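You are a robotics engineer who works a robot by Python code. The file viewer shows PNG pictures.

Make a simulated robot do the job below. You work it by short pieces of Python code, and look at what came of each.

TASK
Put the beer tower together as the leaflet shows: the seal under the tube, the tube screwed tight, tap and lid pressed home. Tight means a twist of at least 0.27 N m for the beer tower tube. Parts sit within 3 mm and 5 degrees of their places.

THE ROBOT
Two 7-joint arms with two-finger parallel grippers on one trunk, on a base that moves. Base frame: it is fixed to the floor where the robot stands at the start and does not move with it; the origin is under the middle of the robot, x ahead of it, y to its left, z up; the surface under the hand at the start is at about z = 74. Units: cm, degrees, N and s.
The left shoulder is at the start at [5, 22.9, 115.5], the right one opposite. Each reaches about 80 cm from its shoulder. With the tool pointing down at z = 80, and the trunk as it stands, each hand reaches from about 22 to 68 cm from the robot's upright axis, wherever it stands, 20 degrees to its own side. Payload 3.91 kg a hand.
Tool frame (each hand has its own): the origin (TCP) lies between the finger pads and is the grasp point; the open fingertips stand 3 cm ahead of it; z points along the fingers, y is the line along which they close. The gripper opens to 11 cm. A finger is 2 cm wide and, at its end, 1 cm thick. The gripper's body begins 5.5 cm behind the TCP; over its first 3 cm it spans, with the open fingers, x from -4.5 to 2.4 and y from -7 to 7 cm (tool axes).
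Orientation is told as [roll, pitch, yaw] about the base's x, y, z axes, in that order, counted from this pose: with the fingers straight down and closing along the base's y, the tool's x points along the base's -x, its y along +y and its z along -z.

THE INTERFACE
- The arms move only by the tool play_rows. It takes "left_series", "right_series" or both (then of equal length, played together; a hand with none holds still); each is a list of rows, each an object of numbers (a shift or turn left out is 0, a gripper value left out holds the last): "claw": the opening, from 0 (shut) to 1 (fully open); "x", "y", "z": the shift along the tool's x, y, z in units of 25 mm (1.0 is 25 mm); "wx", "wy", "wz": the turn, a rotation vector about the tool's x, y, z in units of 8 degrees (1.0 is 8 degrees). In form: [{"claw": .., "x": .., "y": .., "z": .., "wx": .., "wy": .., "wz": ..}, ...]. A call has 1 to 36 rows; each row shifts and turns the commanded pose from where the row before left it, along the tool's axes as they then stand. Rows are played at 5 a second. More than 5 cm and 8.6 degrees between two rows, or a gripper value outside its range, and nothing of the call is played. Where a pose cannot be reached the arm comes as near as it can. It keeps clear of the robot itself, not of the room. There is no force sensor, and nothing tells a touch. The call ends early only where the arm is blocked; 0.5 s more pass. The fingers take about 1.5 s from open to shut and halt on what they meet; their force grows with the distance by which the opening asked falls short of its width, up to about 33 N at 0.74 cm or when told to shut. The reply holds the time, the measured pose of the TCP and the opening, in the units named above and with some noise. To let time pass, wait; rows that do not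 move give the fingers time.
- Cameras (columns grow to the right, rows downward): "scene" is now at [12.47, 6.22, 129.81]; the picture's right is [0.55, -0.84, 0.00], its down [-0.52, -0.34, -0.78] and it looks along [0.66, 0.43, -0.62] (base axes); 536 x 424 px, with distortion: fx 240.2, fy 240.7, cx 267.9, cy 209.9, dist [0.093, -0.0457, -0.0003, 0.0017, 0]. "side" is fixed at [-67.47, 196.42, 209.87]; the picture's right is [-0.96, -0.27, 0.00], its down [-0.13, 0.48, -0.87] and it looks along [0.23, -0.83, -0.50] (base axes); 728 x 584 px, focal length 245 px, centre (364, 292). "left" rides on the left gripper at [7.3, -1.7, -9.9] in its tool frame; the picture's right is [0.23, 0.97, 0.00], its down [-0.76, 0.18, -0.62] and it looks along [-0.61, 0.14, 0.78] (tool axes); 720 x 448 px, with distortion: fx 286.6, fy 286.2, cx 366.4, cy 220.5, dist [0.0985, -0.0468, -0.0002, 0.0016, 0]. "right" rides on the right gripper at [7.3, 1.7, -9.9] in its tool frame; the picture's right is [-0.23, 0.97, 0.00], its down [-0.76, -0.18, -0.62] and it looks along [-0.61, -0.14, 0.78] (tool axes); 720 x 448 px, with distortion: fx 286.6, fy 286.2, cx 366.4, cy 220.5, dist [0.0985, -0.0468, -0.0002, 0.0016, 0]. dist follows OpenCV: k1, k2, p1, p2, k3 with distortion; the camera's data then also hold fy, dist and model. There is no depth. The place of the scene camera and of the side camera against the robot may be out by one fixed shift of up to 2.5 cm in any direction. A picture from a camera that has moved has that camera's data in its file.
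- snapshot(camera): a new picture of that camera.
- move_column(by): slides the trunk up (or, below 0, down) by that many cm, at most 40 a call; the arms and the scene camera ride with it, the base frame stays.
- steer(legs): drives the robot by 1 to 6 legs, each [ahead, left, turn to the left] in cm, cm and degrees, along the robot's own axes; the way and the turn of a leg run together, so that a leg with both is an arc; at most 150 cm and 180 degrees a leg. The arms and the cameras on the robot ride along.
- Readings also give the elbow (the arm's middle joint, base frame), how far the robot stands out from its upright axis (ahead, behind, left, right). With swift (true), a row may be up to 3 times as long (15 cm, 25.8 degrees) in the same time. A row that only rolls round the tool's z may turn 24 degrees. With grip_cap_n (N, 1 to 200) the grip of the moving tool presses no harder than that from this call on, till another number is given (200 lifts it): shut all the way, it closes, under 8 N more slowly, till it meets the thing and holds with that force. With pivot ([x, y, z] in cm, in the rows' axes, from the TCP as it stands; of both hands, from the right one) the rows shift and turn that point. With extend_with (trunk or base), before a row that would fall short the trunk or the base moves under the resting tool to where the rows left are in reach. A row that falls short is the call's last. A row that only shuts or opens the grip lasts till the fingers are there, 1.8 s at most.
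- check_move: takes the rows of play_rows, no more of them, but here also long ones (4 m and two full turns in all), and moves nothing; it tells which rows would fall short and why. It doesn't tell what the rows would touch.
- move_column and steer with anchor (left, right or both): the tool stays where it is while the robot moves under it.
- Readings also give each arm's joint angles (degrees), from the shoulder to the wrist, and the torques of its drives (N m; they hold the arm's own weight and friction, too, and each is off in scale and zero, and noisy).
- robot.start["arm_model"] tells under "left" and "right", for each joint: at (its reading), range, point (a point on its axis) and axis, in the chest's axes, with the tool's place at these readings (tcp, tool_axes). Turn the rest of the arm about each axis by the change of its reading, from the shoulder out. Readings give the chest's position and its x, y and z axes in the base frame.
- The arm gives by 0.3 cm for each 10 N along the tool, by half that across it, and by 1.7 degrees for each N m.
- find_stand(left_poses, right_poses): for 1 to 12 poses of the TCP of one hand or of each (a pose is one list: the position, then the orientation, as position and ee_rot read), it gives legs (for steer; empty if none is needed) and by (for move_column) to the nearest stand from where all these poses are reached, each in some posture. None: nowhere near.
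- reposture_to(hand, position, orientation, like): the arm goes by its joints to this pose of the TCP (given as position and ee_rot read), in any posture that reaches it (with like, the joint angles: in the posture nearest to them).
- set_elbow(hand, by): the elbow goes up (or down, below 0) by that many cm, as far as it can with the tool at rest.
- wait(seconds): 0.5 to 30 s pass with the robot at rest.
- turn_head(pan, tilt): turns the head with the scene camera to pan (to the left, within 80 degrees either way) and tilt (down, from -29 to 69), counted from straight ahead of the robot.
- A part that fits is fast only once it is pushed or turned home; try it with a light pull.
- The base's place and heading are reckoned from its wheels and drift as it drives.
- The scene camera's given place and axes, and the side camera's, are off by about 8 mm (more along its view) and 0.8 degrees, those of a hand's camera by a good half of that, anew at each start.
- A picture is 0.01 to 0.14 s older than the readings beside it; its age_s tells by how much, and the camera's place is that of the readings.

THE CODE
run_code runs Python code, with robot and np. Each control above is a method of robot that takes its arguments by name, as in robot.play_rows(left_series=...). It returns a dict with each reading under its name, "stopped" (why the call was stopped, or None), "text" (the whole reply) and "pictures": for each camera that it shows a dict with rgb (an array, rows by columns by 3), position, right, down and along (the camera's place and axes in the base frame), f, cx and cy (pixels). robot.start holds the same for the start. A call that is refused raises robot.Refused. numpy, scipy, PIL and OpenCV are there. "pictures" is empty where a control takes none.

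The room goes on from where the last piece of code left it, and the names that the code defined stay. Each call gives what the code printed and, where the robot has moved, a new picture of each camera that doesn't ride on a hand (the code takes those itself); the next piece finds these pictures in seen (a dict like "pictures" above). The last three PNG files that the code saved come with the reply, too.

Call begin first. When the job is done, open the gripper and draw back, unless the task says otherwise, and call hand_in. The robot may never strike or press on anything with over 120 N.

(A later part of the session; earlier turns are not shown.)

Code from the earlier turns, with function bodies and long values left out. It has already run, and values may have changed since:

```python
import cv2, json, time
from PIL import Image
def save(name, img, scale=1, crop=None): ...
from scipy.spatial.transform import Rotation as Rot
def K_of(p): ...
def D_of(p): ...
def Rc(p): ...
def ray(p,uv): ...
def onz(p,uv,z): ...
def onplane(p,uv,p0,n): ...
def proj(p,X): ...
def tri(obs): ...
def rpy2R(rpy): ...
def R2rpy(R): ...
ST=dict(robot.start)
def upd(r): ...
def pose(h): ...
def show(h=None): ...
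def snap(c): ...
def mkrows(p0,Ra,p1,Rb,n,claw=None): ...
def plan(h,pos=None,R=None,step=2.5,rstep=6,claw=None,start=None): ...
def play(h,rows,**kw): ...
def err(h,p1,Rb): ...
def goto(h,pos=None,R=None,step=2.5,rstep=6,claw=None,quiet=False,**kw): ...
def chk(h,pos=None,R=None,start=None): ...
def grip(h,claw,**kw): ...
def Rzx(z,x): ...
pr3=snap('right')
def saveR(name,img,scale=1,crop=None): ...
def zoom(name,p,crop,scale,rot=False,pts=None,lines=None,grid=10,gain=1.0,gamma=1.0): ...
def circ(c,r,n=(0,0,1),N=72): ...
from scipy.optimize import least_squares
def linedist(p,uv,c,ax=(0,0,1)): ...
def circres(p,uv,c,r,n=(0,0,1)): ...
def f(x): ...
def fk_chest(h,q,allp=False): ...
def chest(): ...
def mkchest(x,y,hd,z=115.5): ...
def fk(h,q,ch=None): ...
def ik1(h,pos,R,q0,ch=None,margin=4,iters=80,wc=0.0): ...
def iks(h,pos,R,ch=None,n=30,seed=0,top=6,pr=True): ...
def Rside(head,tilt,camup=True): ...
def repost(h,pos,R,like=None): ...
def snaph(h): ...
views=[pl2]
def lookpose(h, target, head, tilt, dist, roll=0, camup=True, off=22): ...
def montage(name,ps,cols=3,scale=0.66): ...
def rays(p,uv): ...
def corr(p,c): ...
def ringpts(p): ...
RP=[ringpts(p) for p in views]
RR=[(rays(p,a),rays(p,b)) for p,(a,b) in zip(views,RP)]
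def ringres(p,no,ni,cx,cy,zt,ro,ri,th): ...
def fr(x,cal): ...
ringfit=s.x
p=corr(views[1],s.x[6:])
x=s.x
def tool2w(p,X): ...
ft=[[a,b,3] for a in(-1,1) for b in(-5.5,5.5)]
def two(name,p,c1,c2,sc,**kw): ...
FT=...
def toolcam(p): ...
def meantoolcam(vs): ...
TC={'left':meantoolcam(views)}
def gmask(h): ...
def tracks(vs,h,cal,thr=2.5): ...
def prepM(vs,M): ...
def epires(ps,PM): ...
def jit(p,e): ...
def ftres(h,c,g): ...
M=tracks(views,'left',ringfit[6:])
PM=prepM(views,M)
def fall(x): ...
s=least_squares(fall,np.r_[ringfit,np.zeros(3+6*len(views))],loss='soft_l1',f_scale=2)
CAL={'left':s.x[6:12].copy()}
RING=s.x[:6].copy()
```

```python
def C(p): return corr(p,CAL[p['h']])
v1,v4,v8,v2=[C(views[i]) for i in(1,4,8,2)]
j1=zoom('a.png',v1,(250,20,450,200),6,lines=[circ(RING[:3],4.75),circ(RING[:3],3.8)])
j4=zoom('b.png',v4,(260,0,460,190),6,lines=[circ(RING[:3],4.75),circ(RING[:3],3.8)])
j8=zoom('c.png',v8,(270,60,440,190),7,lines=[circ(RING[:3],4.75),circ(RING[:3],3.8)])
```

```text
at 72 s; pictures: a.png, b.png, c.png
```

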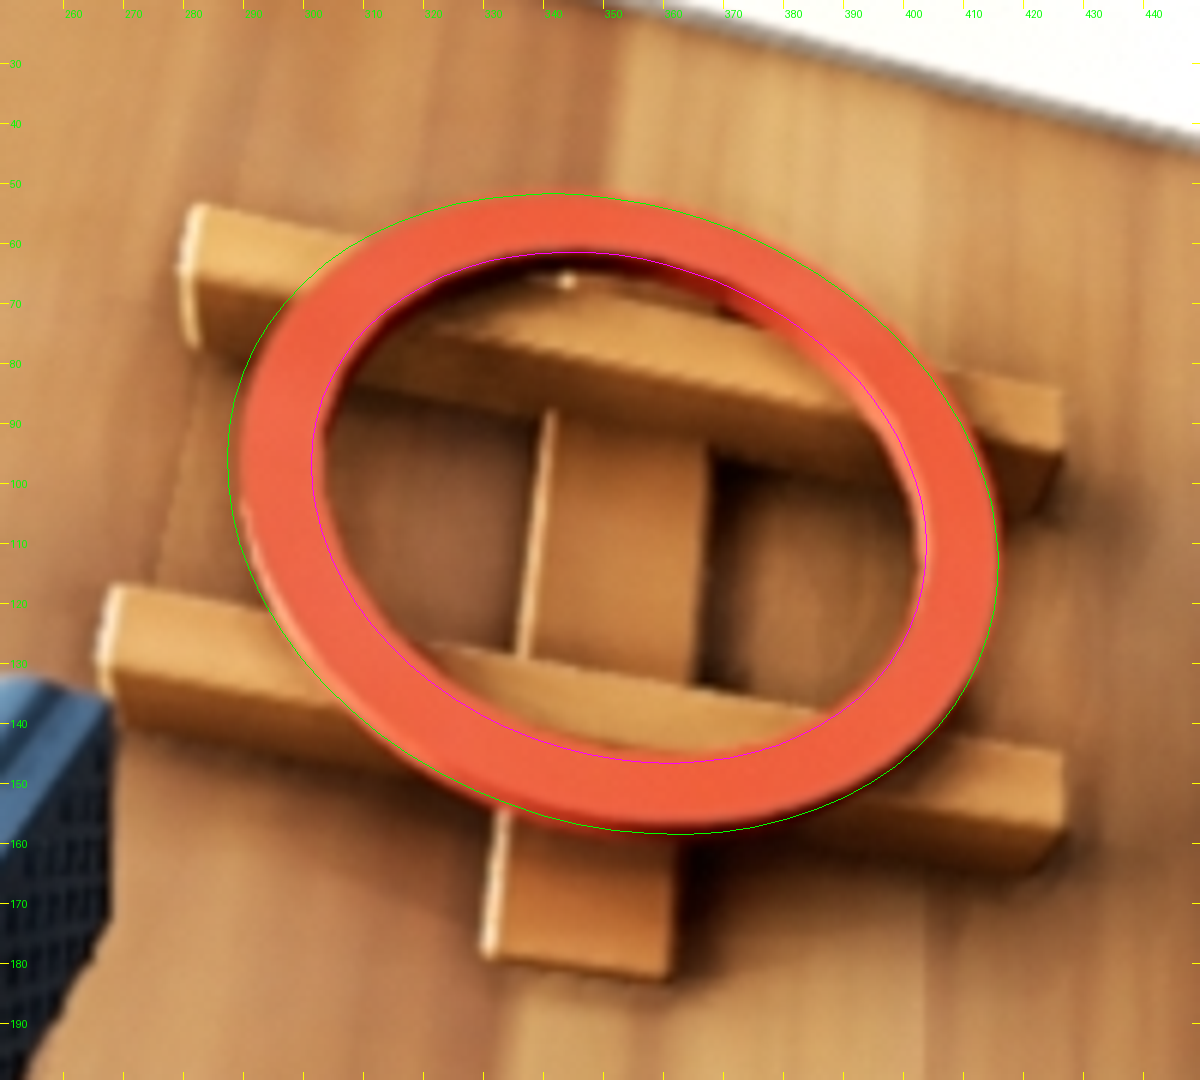

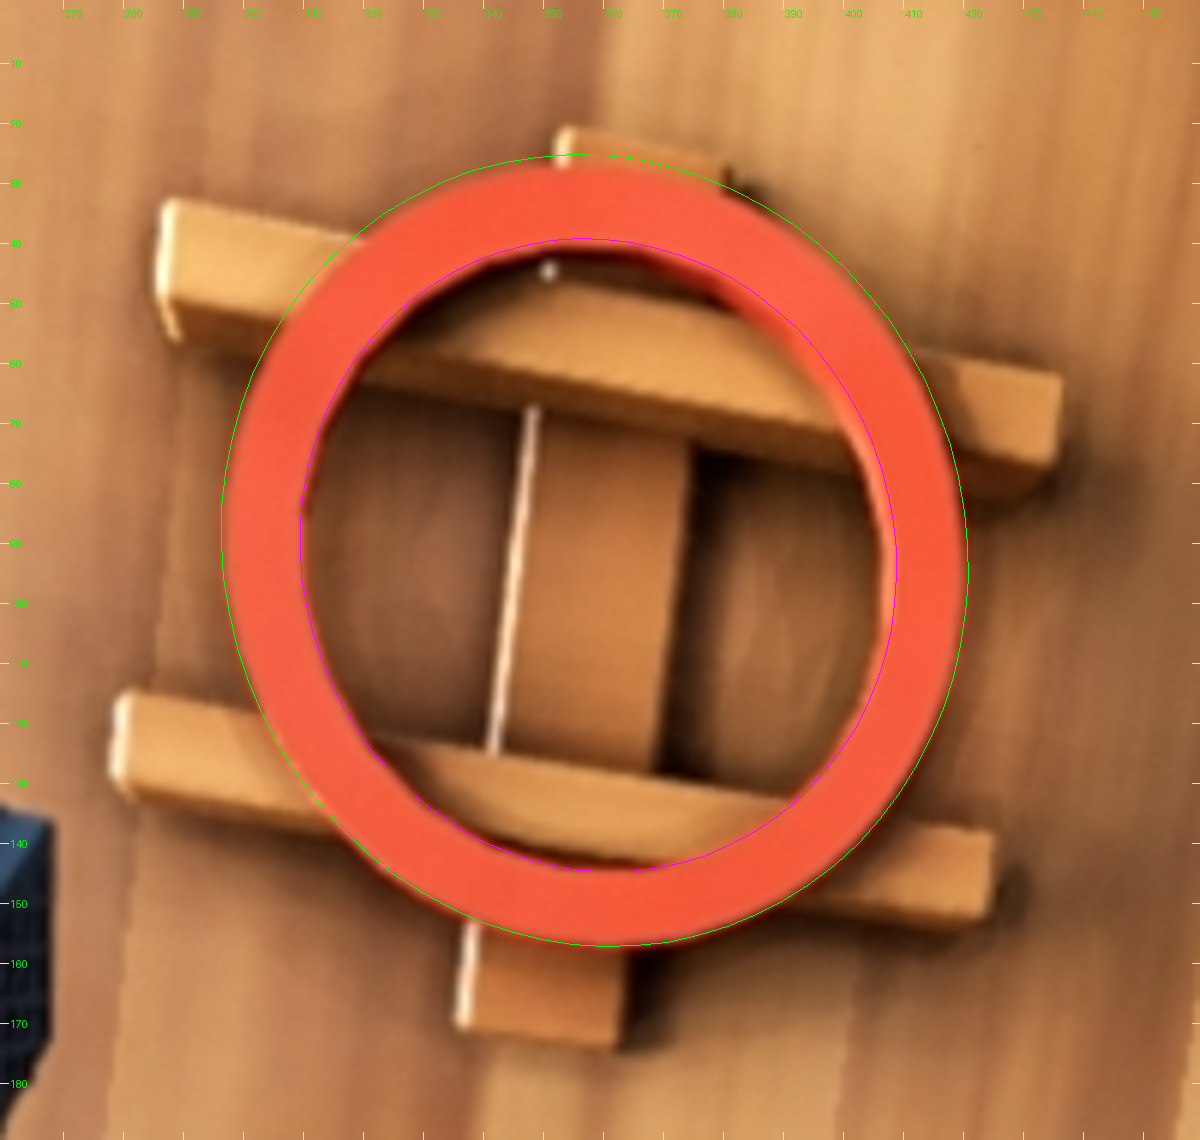

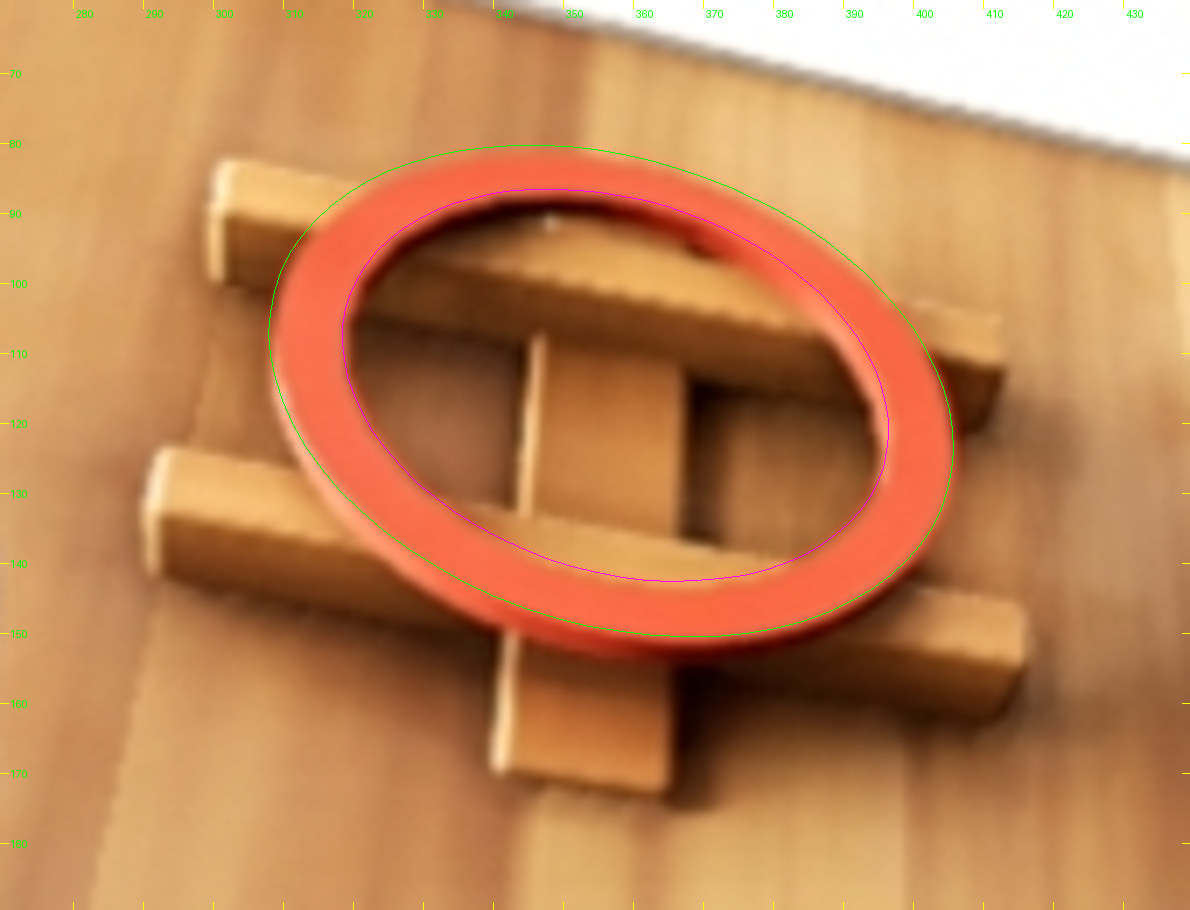

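```python
cs={}
for n,a,b,c in [('farL_far',(196,203),(168,200),(220,158)),('farL_near',(182,270),(160,294),(211,212)),('farR_near',(1063,453),(1056,463),(1004,367)),('nearL_far',(112,583),(120,690),(162,447)),('nearL_near',(99,662),(111,778),(146,507)),('nearR_far',(1062,753),(995,832),(1024,603)),('nearR_near',(1065,826),(987,919),(1026,665)),('farL_bot',(194,347),(178,340),(214,280))]:
    X,e=tri([(v1,j1(*a)),(v4,j4(*b)),(v8,j8(*c))]); cs[n]=X; print(n,X,np.round(e,2))
d=cs['nearL_far']-cs['nearR_far']; hb=np.degrees(np.arctan2(d[1],d[0])); print('bar heading',hb)
fw=np.array([np.cos(np.radians(hb-90)),np.sin(np.radians(hb-90)),0]); lf=np.cross([0,0,1],fw)
for n,X in cs.items(): print(n,round((X-RING[:3])@fw,2),round((X-RING[:3])@lf,2))
```

```text
farL_far [85.69 81.91 75.43] [0.12 0.03 0.09]
farL_near [85.44 82.92 75.34] [0.13 0.04 0.09]
farR_near [74.23 80.04 75.44] [0.07 0.02 0.05]
nearL_far [84.28 87.53 75.36] [0.1  0.05 0.06]
nearL_near [84.02 88.58 75.33] [0.13 0.06 0.08]
nearR_far [73.06 84.64 75.38] [0.08 0.07 0.1 ]
nearR_near [72.76 85.74 75.41] [0.13 0.04 0.09]
farL_bot [85.38 82.91 74.24] [0.11 0.03 0.08]
bar heading 14.446934544283557
farL_far 3.43 5.78
farL_near 2.39 5.78
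farR_near 2.38 -5.79
nearL_far -2.37 5.81
nearL_near -3.45 5.82
nearR_far -2.37 -5.77
nearR_near -3.51 -5.78
farL_bot 2.38 5.73
at 72 s; pictures: none, as the robot has not moved
```

```python
def fine(h,P,R,tolp=0.08,tola=0.25,n=2,**kw):
    for i in range(n):
        e,a=err(h,np.array(P,float),R)
        if np.linalg.norm(e)<tolp and np.linalg.norm(a)<tola: break
        goto(h,P,R,step=1,quiet=True,**kw)
    print(h,'err',*err(h,np.array(P,float),R))
Rg=Rside(hb-90,30); rc=np.array([79.25,83.8,75.6])
Pg=rc+0.4*fw-[0,0,0.65]-Rg@np.array([-1,0,3.]); print(Pg)
goto('left',Pg+[0,0,6]-2*fw,Rg)
goto('left',Pg+[0,0,2],Rg,step=1)
p=C(snaph('left'))
zoom('a.png',p,(220,60,560,300),4,lines=[circ(RING[:3],4.75),circ(RING[:3],3.8)],pts=tool2w(p,ft))
```

```text
[78.83 85.44 77.32]
left at [78.4, 87.44, 83.37] [0.7, 60.5, 105.4] err [-0.07 -0.06 -0.05] [ 0.57 -0.21 -0.35] w 11.0 q [79.7, 33.3, -118.9, 96.6, 3.5, -60.6, -66.5]
left at [78.61, 85.34, 79.3] [-0.2, 59.7, 104.1] err [0.22 0.1  0.02] [-0.32  0.02  0.17] w 11.0 q [74.9, 29.0, -118.7, 85.7, 1.2, -54.8, -65.1]
at 76 s; pictures: scene, side, a.png
```

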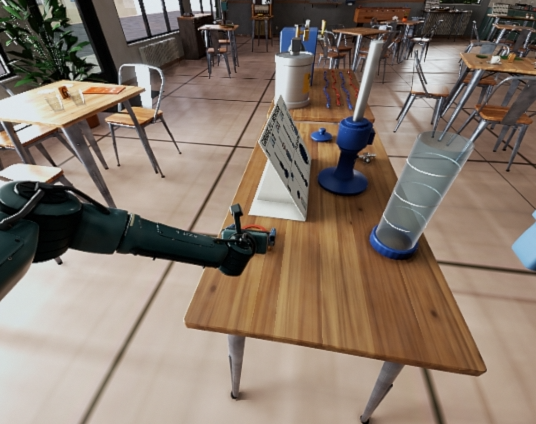

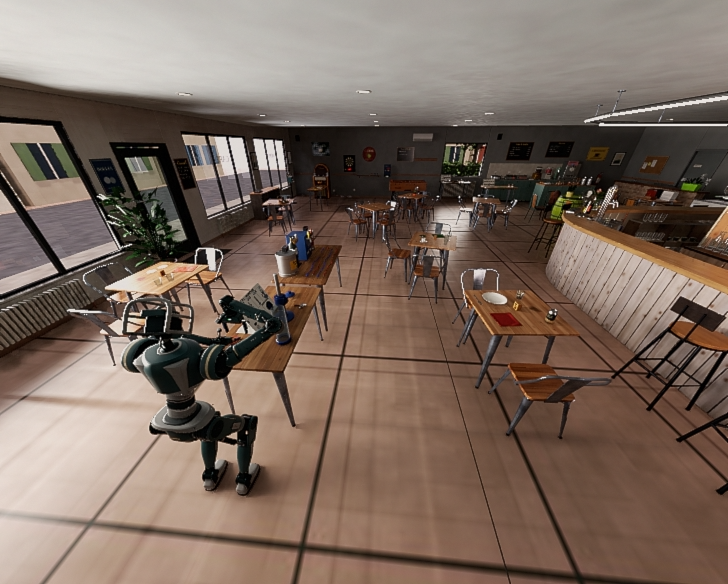

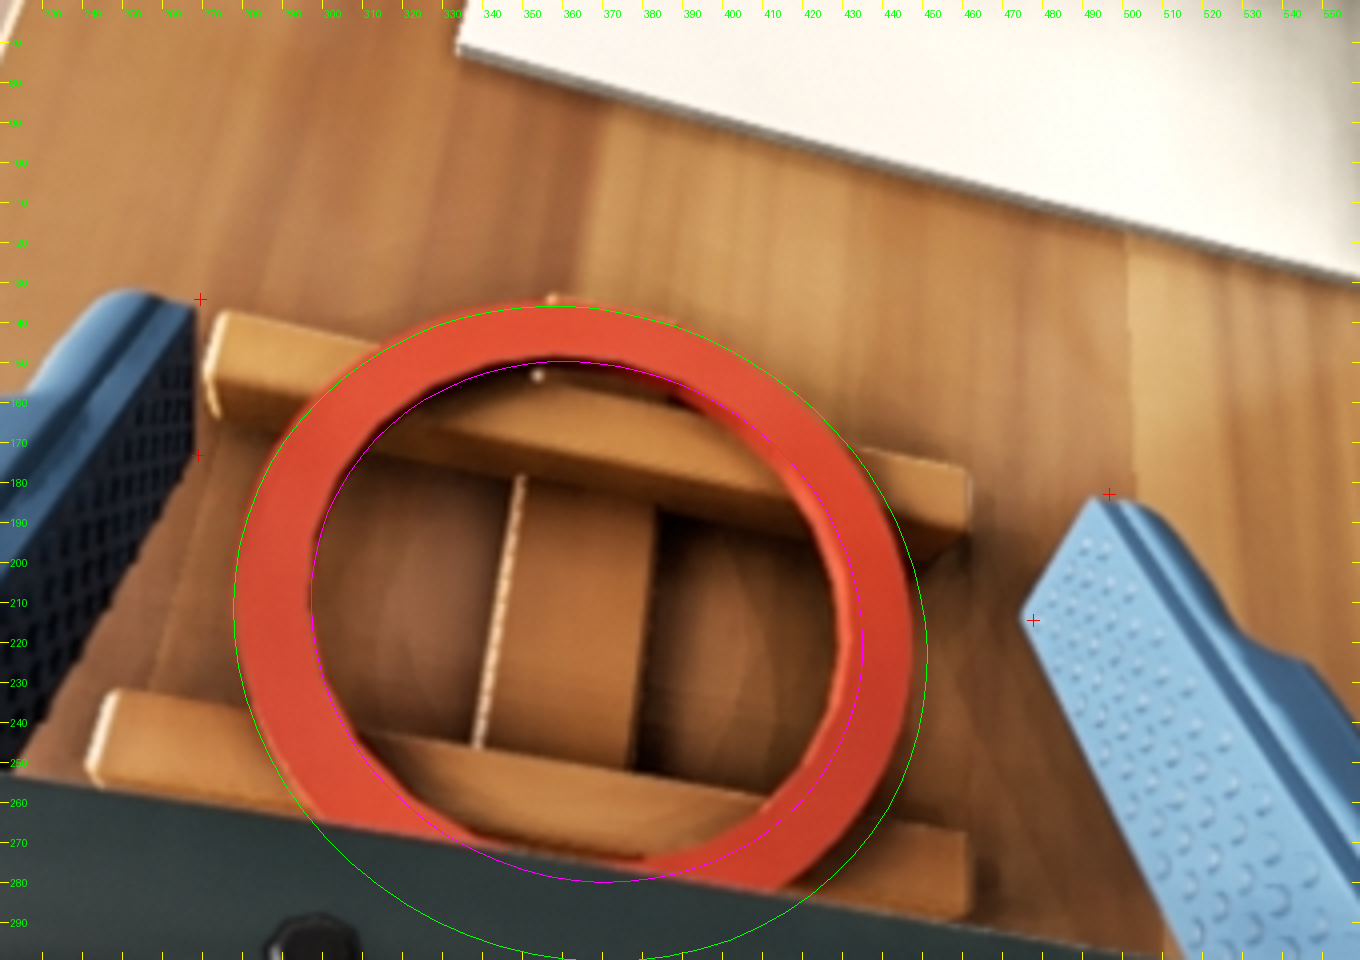

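```python
CMD={}
def sync(h): CMD[h]=pose(h)
def mv(h,pos=None,R=None,step=2.5,rstep=6,claw=None,gain=0.3,quiet=False,**kw):
    if h not in CMD: sync(h)
    rows,p1,Rb=plan(h,pos,R,step,rstep,claw,start=CMD[h])
    r=play(h,rows,**kw)
    e,a=err(h,p1,Rb)
    if r['stopped'] or (gain>0 and (np.linalg.norm(e)>0.6 or np.linalg.norm(a)>1.5)):
        print('large error; resync',e,a); sync(h)
    else:
        CMD[h]=(p1-gain*e,Rot.from_rotvec(-gain*np.radians(a)).as_matrix()@Rb)
    if not quiet: print(h,'at',ST[h+'_position'],'err',e,a,'w',ST[h+'_grip_width'],'q',ST[h+'_joint angles'])
    return r
sync('left')
mv('left',Pg,Rg,step=0.5)
p0=C(snaph('left'))
grip('left',0,grip_cap_n=14)
upd(robot.wait(seconds=0.7)); show('left')
p=C(snaph('left'))
zoom('a.png',p0,(220,60,560,300),3)
zoom('b.png',p,(220,60,560,300),3)
```

```text
left at [78.86, 85.51, 77.33] err [-0.03 -0.07 -0.01] [-0.32  0.02  0.17] w 11.0 q [72.4, 28.1, -118.7, 82.6, -1.3, -53.6, -63.3]
left grip 9.51
left [78.94, 85.48, 77.32] [-0.1, 59.7, 104.1] w 9.51 q [72.3, 28.2, -118.7, 82.7, -1.4, -53.5, -63.3] el [91.92, 117.75, 105.53]
t 79.4 base [49.69, 140.88, -77.7] chest [49.88, 140.73, 115.14] stopped None
at 79 s; pictures: scene, side, a.png, b.png
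```

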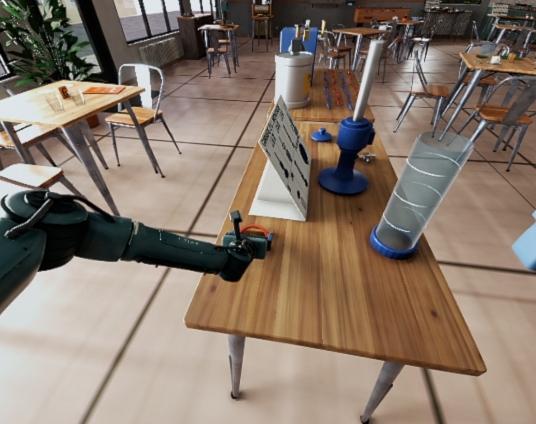

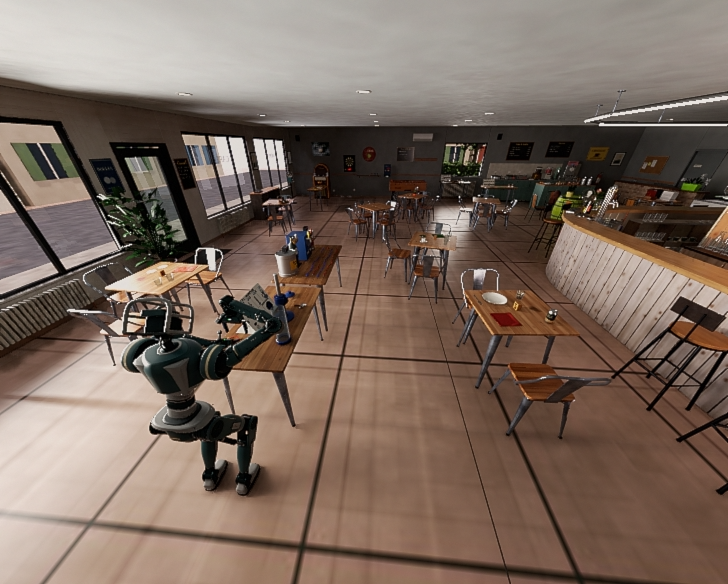

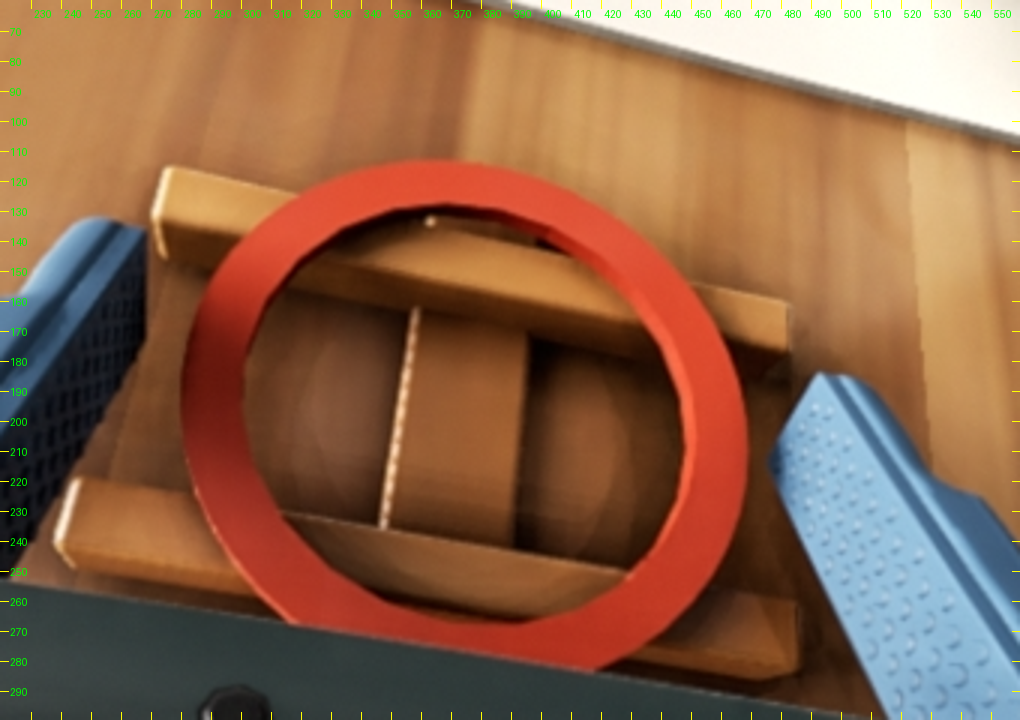

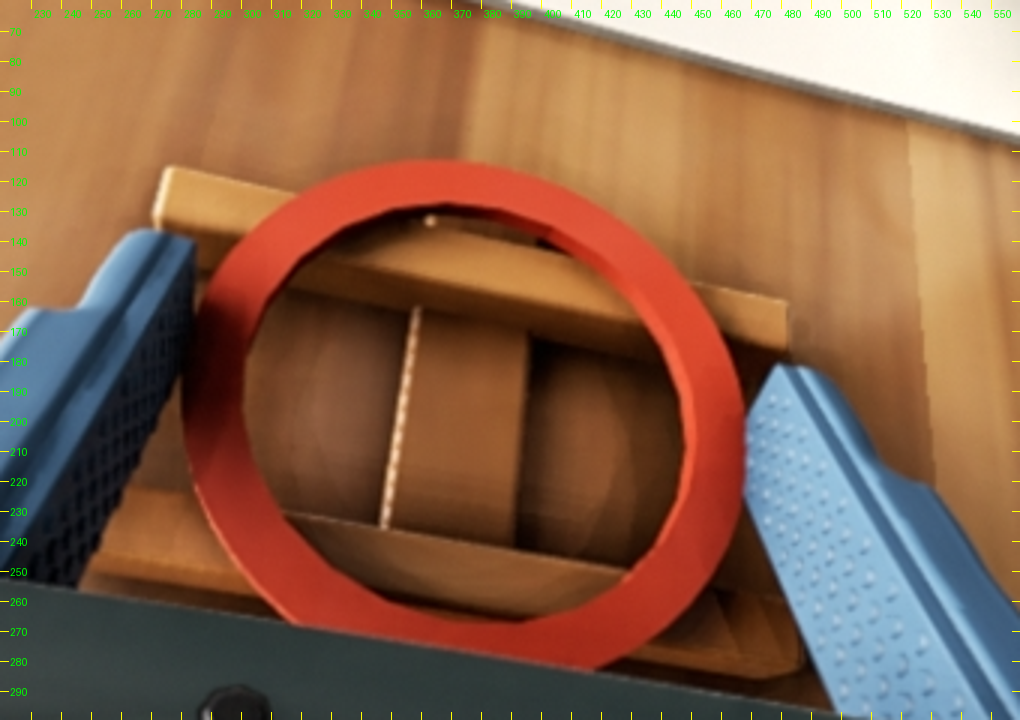

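```python
pg0=p
mv('left',Pg+[0,0,3],Rg,step=0.6)
p=C(snaph('left')); zoom('a.png',p,(220,60,560,300),3)
mv('left',Pg+[0,0,20]-6*fw,Rg,step=1.5)
p=C(snaph('left')); zoom('b.png',p,(220,60,560,300),3); pg1=p
```

```text
left at [78.98, 85.49, 80.22] err [-0.15 -0.05  0.1 ] [0.16 0.19 0.09] w 9.51 q [76.3, 30.1, -119.1, 87.7, 1.4, -55.5, -65.2]
left at [77.34, 91.41, 97.21] err [-0.01 -0.16  0.11] [0.24 0.27 0.1 ] w 9.51 q [96.9, 42.5, -114.7, 118.9, 20.2, -70.3, -77.9]
at 85 s; pictures: scene, side, a.png, b.png
```

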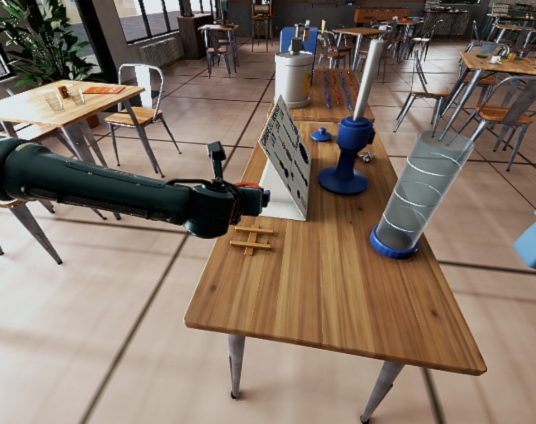

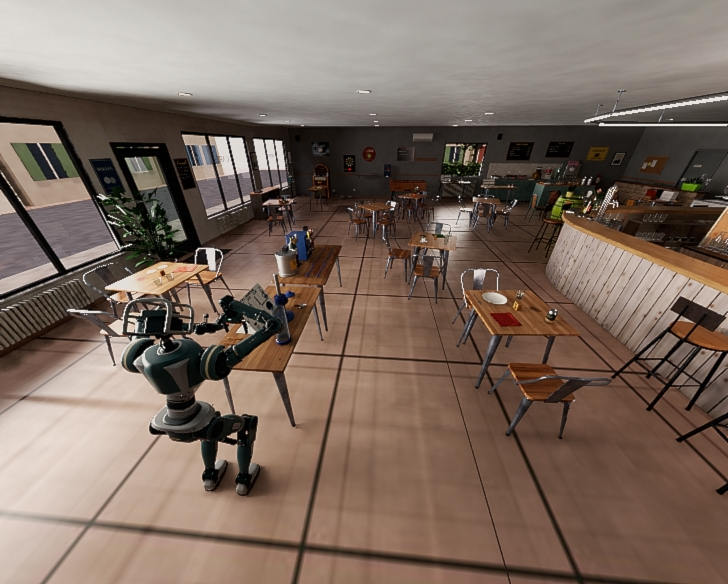

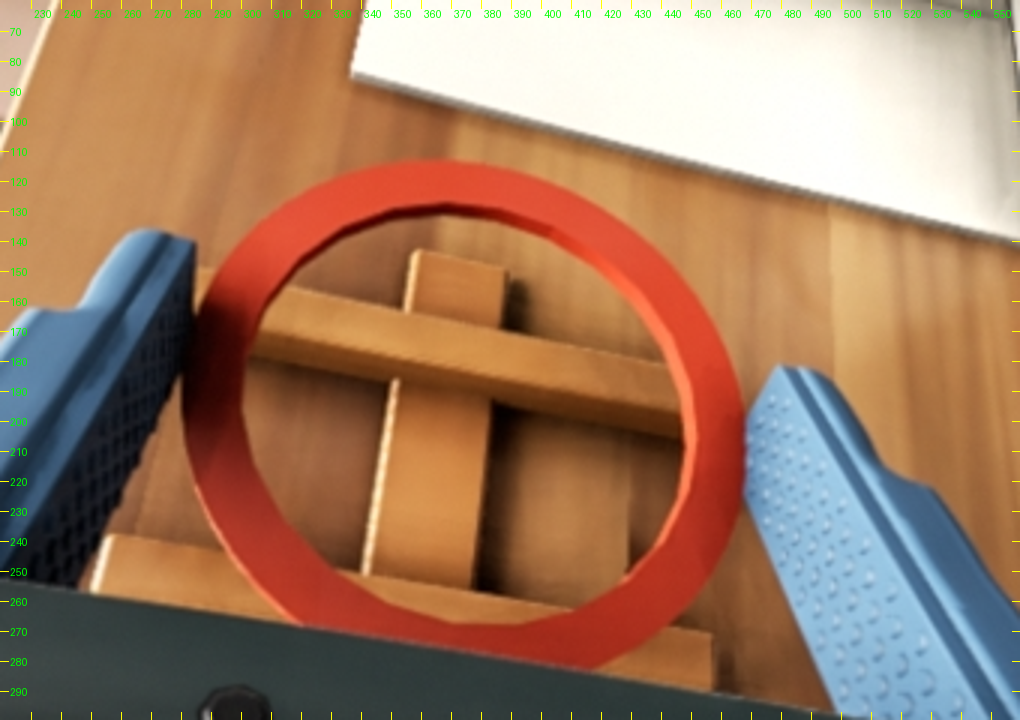

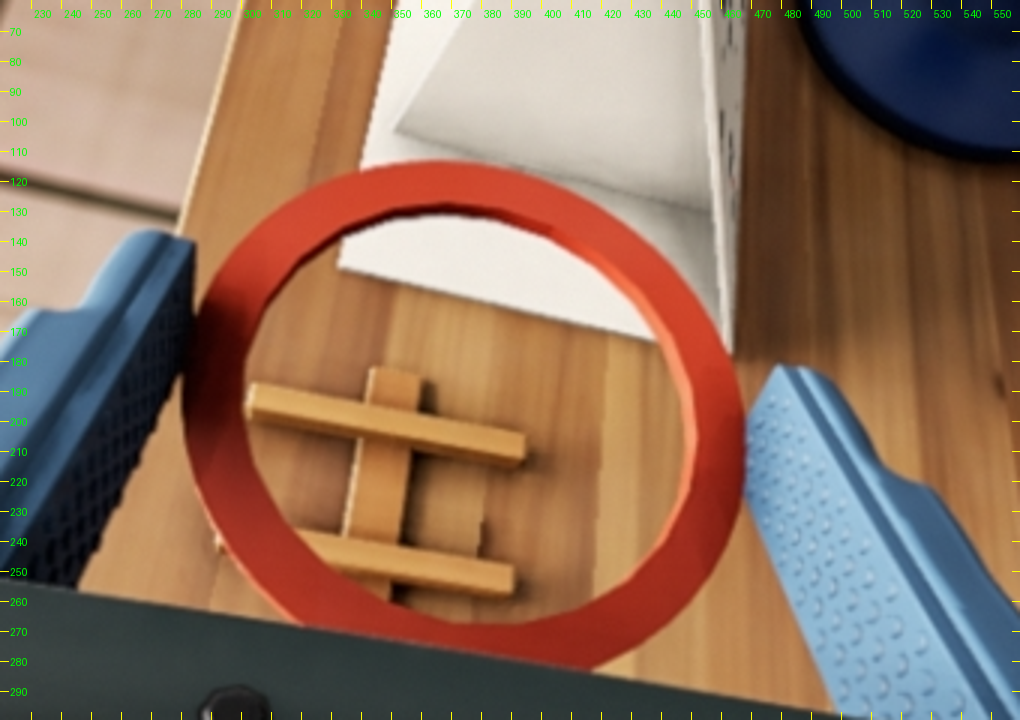

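```python
def rf(x,y,z):
    c,Cr=chest(); v=c+Cr@np.array([x,y,0.]); v[2]=z; return v
def hdg(): c,Cr=chest(); return np.degrees(np.arctan2(Cr[1,0],Cr[0,0]))
def torf(X): c,Cr=chest(); v=Cr.T@(np.array(X)-c); v[2]=X[2]; return v
RINGT=Rg.T@(rc-Pg); RINGN=Rg.T@np.array([0,0,1.]); print(RINGT,RINGN)
chk('left',rf(44,12,126),Rside(hdg()-25,30))
mv('left',rf(44,12,126),Rside(hdg()-25,30),step=2,rstep=4)
r=upd(robot.steer(legs=[[-8,-68,0],[0,0,89]])); show(); print(ST['stands out'])
r=upd(robot.turn_head(pan=-40,tilt=40))
```

```text
[-0.64 -0.    2.33] [ 0.87  0.   -0.5 ]
every row is in reach
left at [70.96, 100.45, 126.01] err [ 0.11 -0.02 -0.01] [ 0.15  0.22 -0.15] w 9.51 q [134.3, 53.5, -94.3, 125.1, 81.7, -62.2, -122.4]
left [22.07, 153.02, 125.95] [-0.6, 60.2, 164.8] w 9.51 q [134.3, 53.5, -94.3, 125.2, 81.5, -62.2, -122.2] el [-7.84, 182.95, 129.0]
right [11.61, 120.78, 118.05] [-0.1, -0.1, 10.0] w 11.01 q [120.7, 50.4, -75.0, 124.2, -50.4, 108.5, -96.8] el [11.96, 92.76, 126.05]
t 98.2 base [-18.77, 133.79, 10.3] chest [-18.83, 133.59, 115.06] stopped None
[49.0, 29.5, 52.7, 52.0]
at 100 s; pictures: scene, side
```

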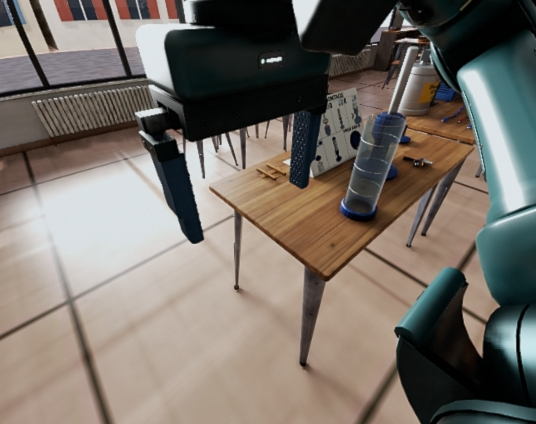

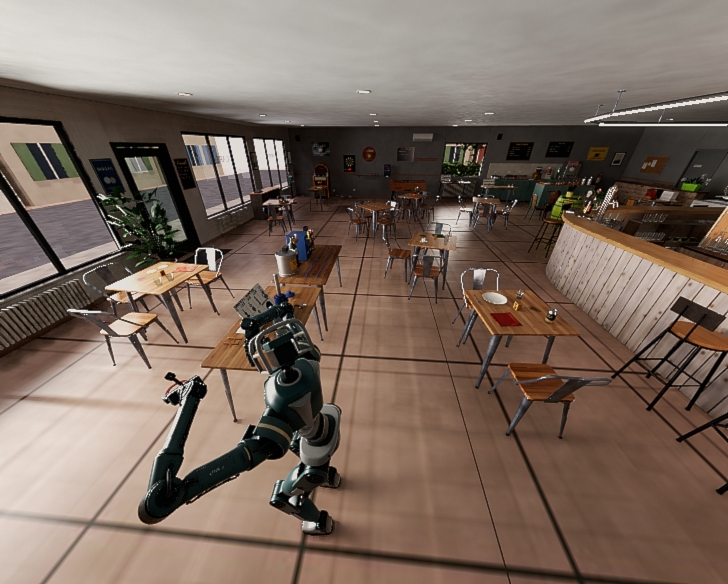

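```python
p=seen['scene']; print('tube',torf(onz(p,(359,208),75)),'corner',torf(onz(p,(327,279),74)),torf(onz(p,(472,146),74)))
def best(h,P,R,ch,like=None):
    o=iks(h,P,R,ch,n=14,pr=False)
    return ('m%.0f %s el%s'%(o[0][0],np.round(o[0][1]).astype(int),np.round(o[0][2]).astype(int))) if o else 'none'
for bx,by in [(54,-4)]:
  for cz in (115,126):
    ch=mkchest(0,0,0,cz); print('base',bx,by,'chest',cz)
    for hd in(-20,-45):
        print(' seal hi',hd,best('left',[bx-2,by,124],Rside(hd,30),ch)); print(' seal lo',hd,best('left',[bx-2,by,98],Rside(hd,30),ch))
    for hd in(0,-30,-50):
        print(' tube pick',hd,best('left',[bx-12.6,by+31,92],Rside(hd,0),ch))
        print(' tube hi',hd,best('left',[bx,by,140],Rside(hd,0),ch)); print(' tube set',hd,best('left',[bx,by,113],Rside(hd,0),ch))
    for hd,cu in((45,1),(70,1),(45,0)):
        print(' neck',hd,cu,best('right',[bx,by,85],Rside(hd,15,cu),ch))
    print(' top',best('left',[bx,by,127],rpy2R([0,0,0]),ch))
```

```text
tube [ 41.06 -73.56  75.  ] corner [ 30.02 -43.14  74.  ] [  34.64 -156.61   74.  ]
base 54 -4 chest 115
 seal hi -20 m27 [  98   14  -64  100 -131   88   59] el[ 35  29 120]
 seal lo -20 m33 [  44   10  -56  109    4  -78 -135] el[27 27 94]
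 seal hi -45 m44 [  92   21  -58   99 -115   71   32] el[ 35  32 117]
 seal lo -45 m36 [  74   30  -85  108   34  -44 -130] el[ 32  36 107]
 tube pick 0 m13 [ -27   25   -3  131  -44  -21 -117] el[-6 36 89]
 tube hi 0 m13 [  93  -10  -42   86   -5  -94 -138] el[ 35  16 118]
 tube set 0 m22 [  72    8  -77  105  -16  -93 -105] el[ 35  25 106]
 tube pick -30 m23 [ -24   71  -15  121 -109  -23  -18] el[  2  52 104]
 tube hi -30 m41 [ 107   18  -63   94   40  -60 -125] el[ 33  31 124]
 tube set -30 m31 [  60   21  -62  113   -2  -55 -121] el[ 31  32 101]
 tube pick -50 m34 [ -21   56    0  110  -25   34 -107] el[ 1 49 98]
 tube hi -50 m43 [  98   20  -52   89 -117   46   27] el[ 34  32 120]
 tube set -50 m35 [ 86  35 -90 109  -4 -24 -89] el[ 32  39 113]
 neck 45 1 m49 [ 51  39 -85  95 -35 -14 -84] el[ 25 -41  99]
 neck 70 1 m53 [ 36  30 -50  79 -65  37 -76] el[ 22 -37  93]
 neck 45 0 m49 [ 46  38 -77  95 -21 -12  78] el[ 24 -40  97]
 top none
base 54 -4 chest 126
 seal hi -20 m25 [  75   12  -60  109   28  -90 -125] el[ 35  28 119]
 seal lo -20 m38 [  40   15  -68  100   -5  -63 -122] el[ 25  29 103]
 seal hi -45 m36 [ 105   30  -93  108   60  -43 -128] el[ 32  37 133]
 seal lo -45 m36 [  54   27  -79   99   21  -37 -136] el[ 28  35 109]
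 tube pick 0 m34 [-25  28 -14 110 -99 -25 -60] el[ -5  37 100]
 tube hi 0 m9 [  68  -14  -41   99  -24  -90 -144] el[ 33  14 116]
 tube set 0 m30 [  51    7  -74  100  -35  -83 -104] el[ 30  25 107]
 tube pick -30 m43 [ -23   34   -3  101  -24   25 -128] el[ -3  40 102]
 tube hi -30 m37 [  83   17  -55  107   22  -64 -128] el[ 35  30 123]
 tube set -30 m36 [  34   14  -50  108  -16  -39 -133] el[ 23  29 101]
 tube pick -50 m52 [ -14   43   -9   91  -29   46 -118] el[  1  44 103]
 tube hi -50 m41 [118  32 -99 103  28 -19 -94] el[ 29  38 139]
 tube set -50 m41 [ 63  33 -81 103 -24 -19 -89] el[ 29  38 114]
 neck 45 1 m52 [  42   29  -84   73 -101  -15  -24] el[ 24 -36 105]
 neck 70 1 m41 [  51   25  -93   55    6   36 -131] el[ 27 -34 108]
 neck 45 0 m49 [ 29  26 -61  73   6   5  32] el[ 20 -35 101]
 top m13 [ 116  -10 -101   35  -62  102 -135] el[ 32  16 139]
at 100 s; pictures: none, as the robot has not moved
```

```python
r=upd(robot.steer(legs=[[0,-100,0],[0,0,2]])); show(); sync('left'); sync('right')
r=upd(robot.turn_head(pan=0,tilt=42))
p=snap('scene'); ps4=p; zoom('a.png',p,(80,40,460,380),3,grid=20)
p=C(snaph('left')); save('l.png',p['rgb'],1.5)
```

```text
left [38.54, 57.31, 125.83] [-0.6, 60.1, 167.8] w 9.51 q [134.3, 53.5, -94.3, 125.2, 81.5, -62.2, -122.2] el [6.97, 85.63, 128.89]
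right [29.69, 24.6, 117.95] [-0.2, -0.2, 12.9] w 11.01 q [120.7, 50.4, -75.0, 124.2, -50.4, 108.5, -96.8] el [31.23, -3.45, 126.19]
t 109.3 base [-1.4, 35.63, 13.1] chest [-1.49, 35.83, 115.04] stopped None
at 111 s; pictures: scene, side, a.png, l.png
```

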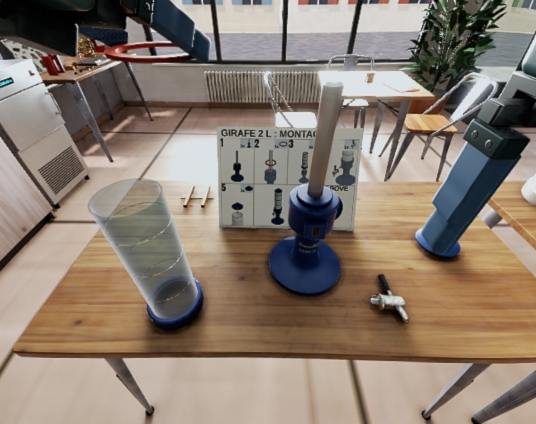

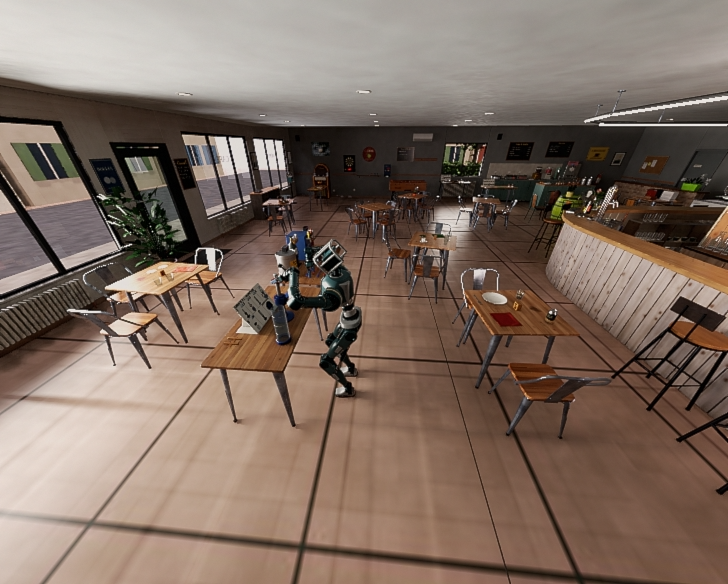

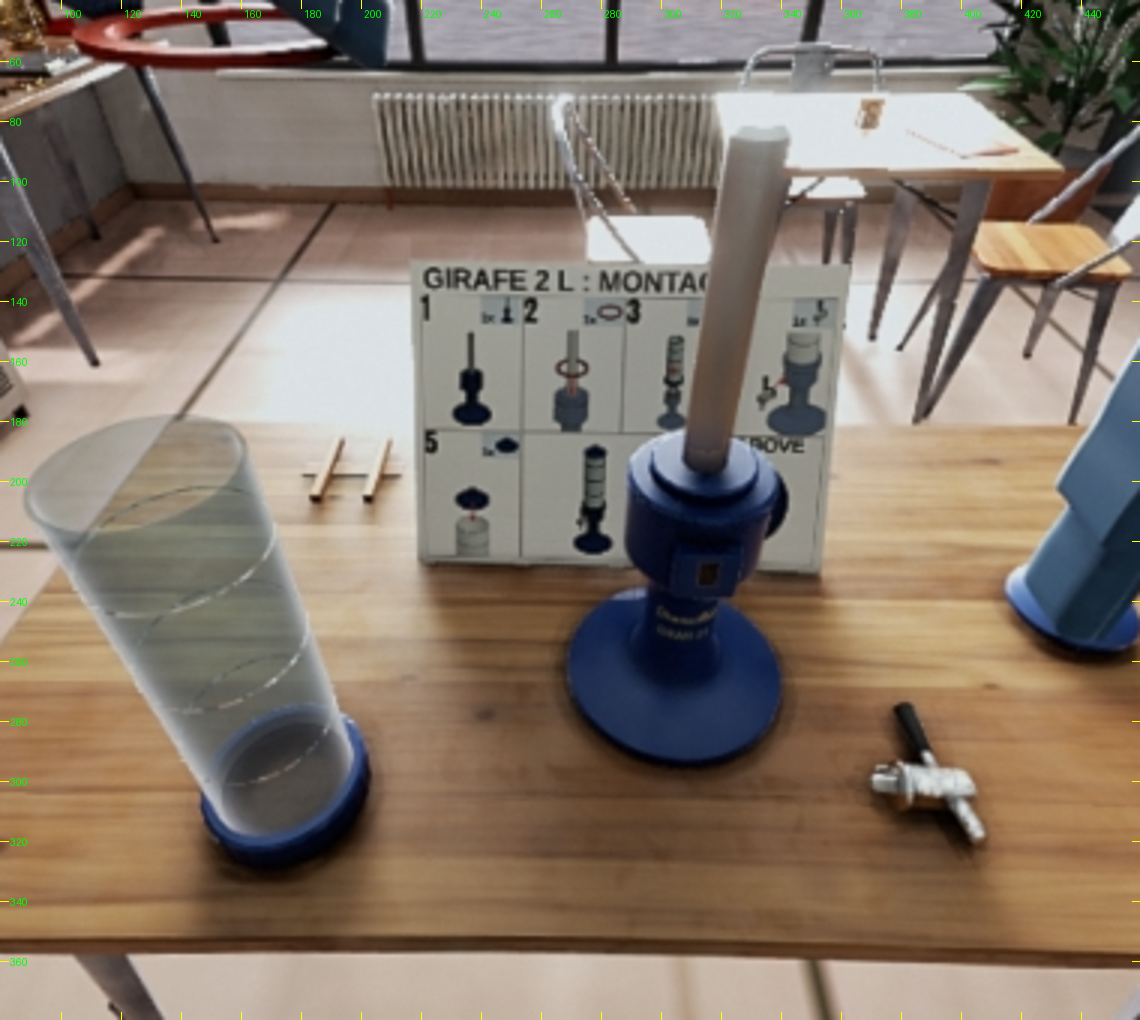

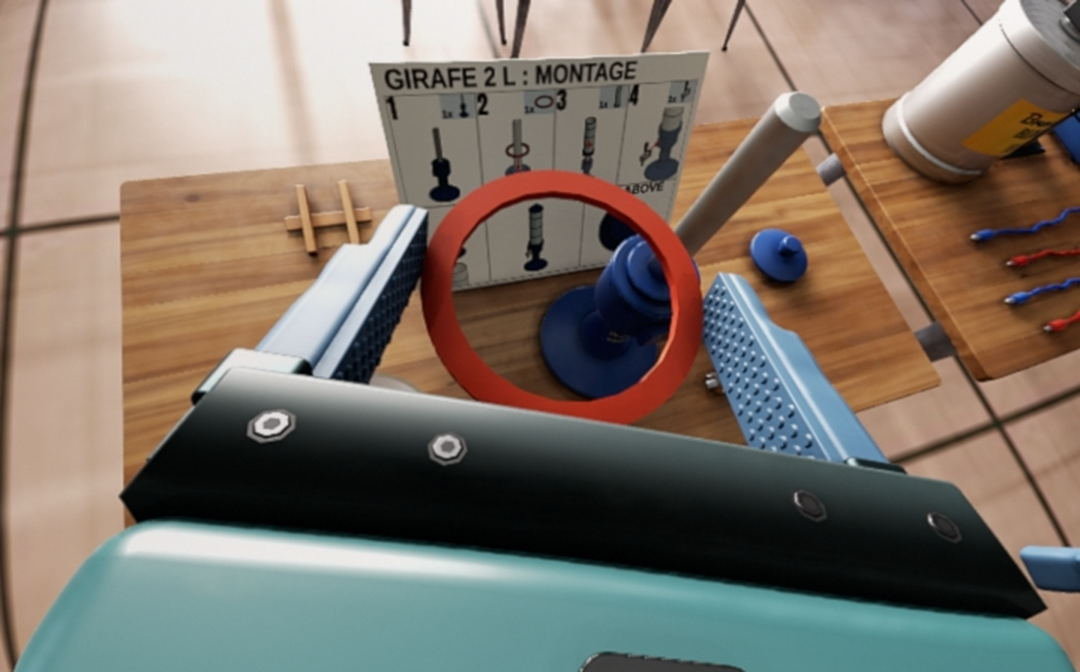

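```python
pl3=p
X,e=tri([(p,(532,74)),(ps4,(332,85))]); print('rod top',X,torf(X),e)
X=onz(p,(532,74),118.6); print(X,torf(X))
for n,uv,z in [('base',(304,264),75),('tube',(175,305),75),('edgeL',(20,351),74.1),('edgeR',(520,359),74.1),('tap',(392,302),76),('tubetop',(125,198),108)]: print(n,torf(onz(ps4,uv,z)))
for uv in [(81,122),(81,330),(626,256),(546,72)]: print(torf(onz(p,uv,74.1)))
```

```text
rod top [ 56.67  38.3  117.12] [ 57.23 -10.7  117.12] [0.40196992872772985, 0.40196992872773984]
[ 55.41  39.43 118.6 ] [ 56.26  -9.31 118.6 ]
base [51.92 -9.65 75.  ]
tube [41.   21.14 75.  ]
edgeL [32.21 49.71 74.1 ]
edgeR [ 30.8  -49.23  74.1 ]
tap [ 41.34 -27.92  76.  ]
tubetop [ 39.07  18.79 108.  ]
[96.18 50.5  74.1 ]
[52.85 51.51 74.1 ]
[ 34.24 -66.33  74.1 ]
[ 95.65 -77.57  74.1 ]
at 111 s; pictures: none, as the robot has not moved
```

```python
r=upd(robot.steer(legs=[[4,-8,0]])); show(); sync('left'); sync('right')
p=C(snaph('left')); save('l.png',p['rgb'],1.5); pl4=p
BX=rf(51,-2,97)
q=ST['right_joint angles']; cand=[]; H=hdg()
for hd,tl,ds,ro,tz in [(30,50,30,0,95),(50,45,26,0,96),(75,40,28,0,95),(75,65,30,0,96),(50,75,32,0,92),(50,55,30,30,92),(40,50,30,-30,92),(60,22,28,0,93),(90,30,26,0,94)]:
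    P,R=lookpose('right',[BX[0],BX[1],tz],H+hd,tl,ds,ro,camup=False); q,ok=ik1('right',P,R,q); print(torf(P),ok,np.round(q),np.linalg.norm((P-BX)[:2])); cand.append((P,R))
```

```text
left [44.25, 50.47, 125.8] [-0.6, 60.1, 167.8] w 9.51 q [134.3, 53.5, -94.3, 125.2, 81.5, -62.2, -122.2] el [12.68, 78.72, 128.88]
right [35.57, 17.67, 117.91] [-0.2, -0.2, 12.9] w 11.01 q [120.7, 50.5, -75.0, 124.2, -50.4, 108.5, -96.8] el [36.72, -10.53, 126.34]
t 112.4 base [4.24, 28.77, 13.0] chest [4.2, 29.02, 114.95] stopped None
[ 38.01  -8.36 106.14] True [  99.   48.  -85.  140. -113.   76. -113.] 14.459945595368502
[ 43.01 -10.54 104.28] True [  92.   59.  -87.  130. -104.   52. -153.] 11.691562731523744
[ 46.53 -15.55 102.85] False [ 129.   51. -143.  126. -100.    8. -168.] 14.26919433167114
[ 47.18 -12.42 110.49] False [  68.   35.  -37.  111.  -92.  107. -168.] 11.096493166344471
[ 43.95  -8.58 109.78] True [  80.   28.  -52.  107.  -97.  111. -157.] 9.63807312419115
[ 40.77  -9.83 104.93] True [  60.   41.  -44.  129. -108.   91. -127.] 12.877050180258736
[ 40.66 -12.1  103.15] True [  90.   59.  -84.  136. -111.   63. -168.] 14.446567265564555
[ 42.31 -15.43  96.06] True [ 114.   67. -143.  125. -122.   -9. -161.] 15.994052590520726
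[ 50.37 -15.42  98.98] False [ 112.   40. -143.   85. -160.  -51. -118.] 13.434479360898173
at 112 s; pictures: scene, side, l.png
```

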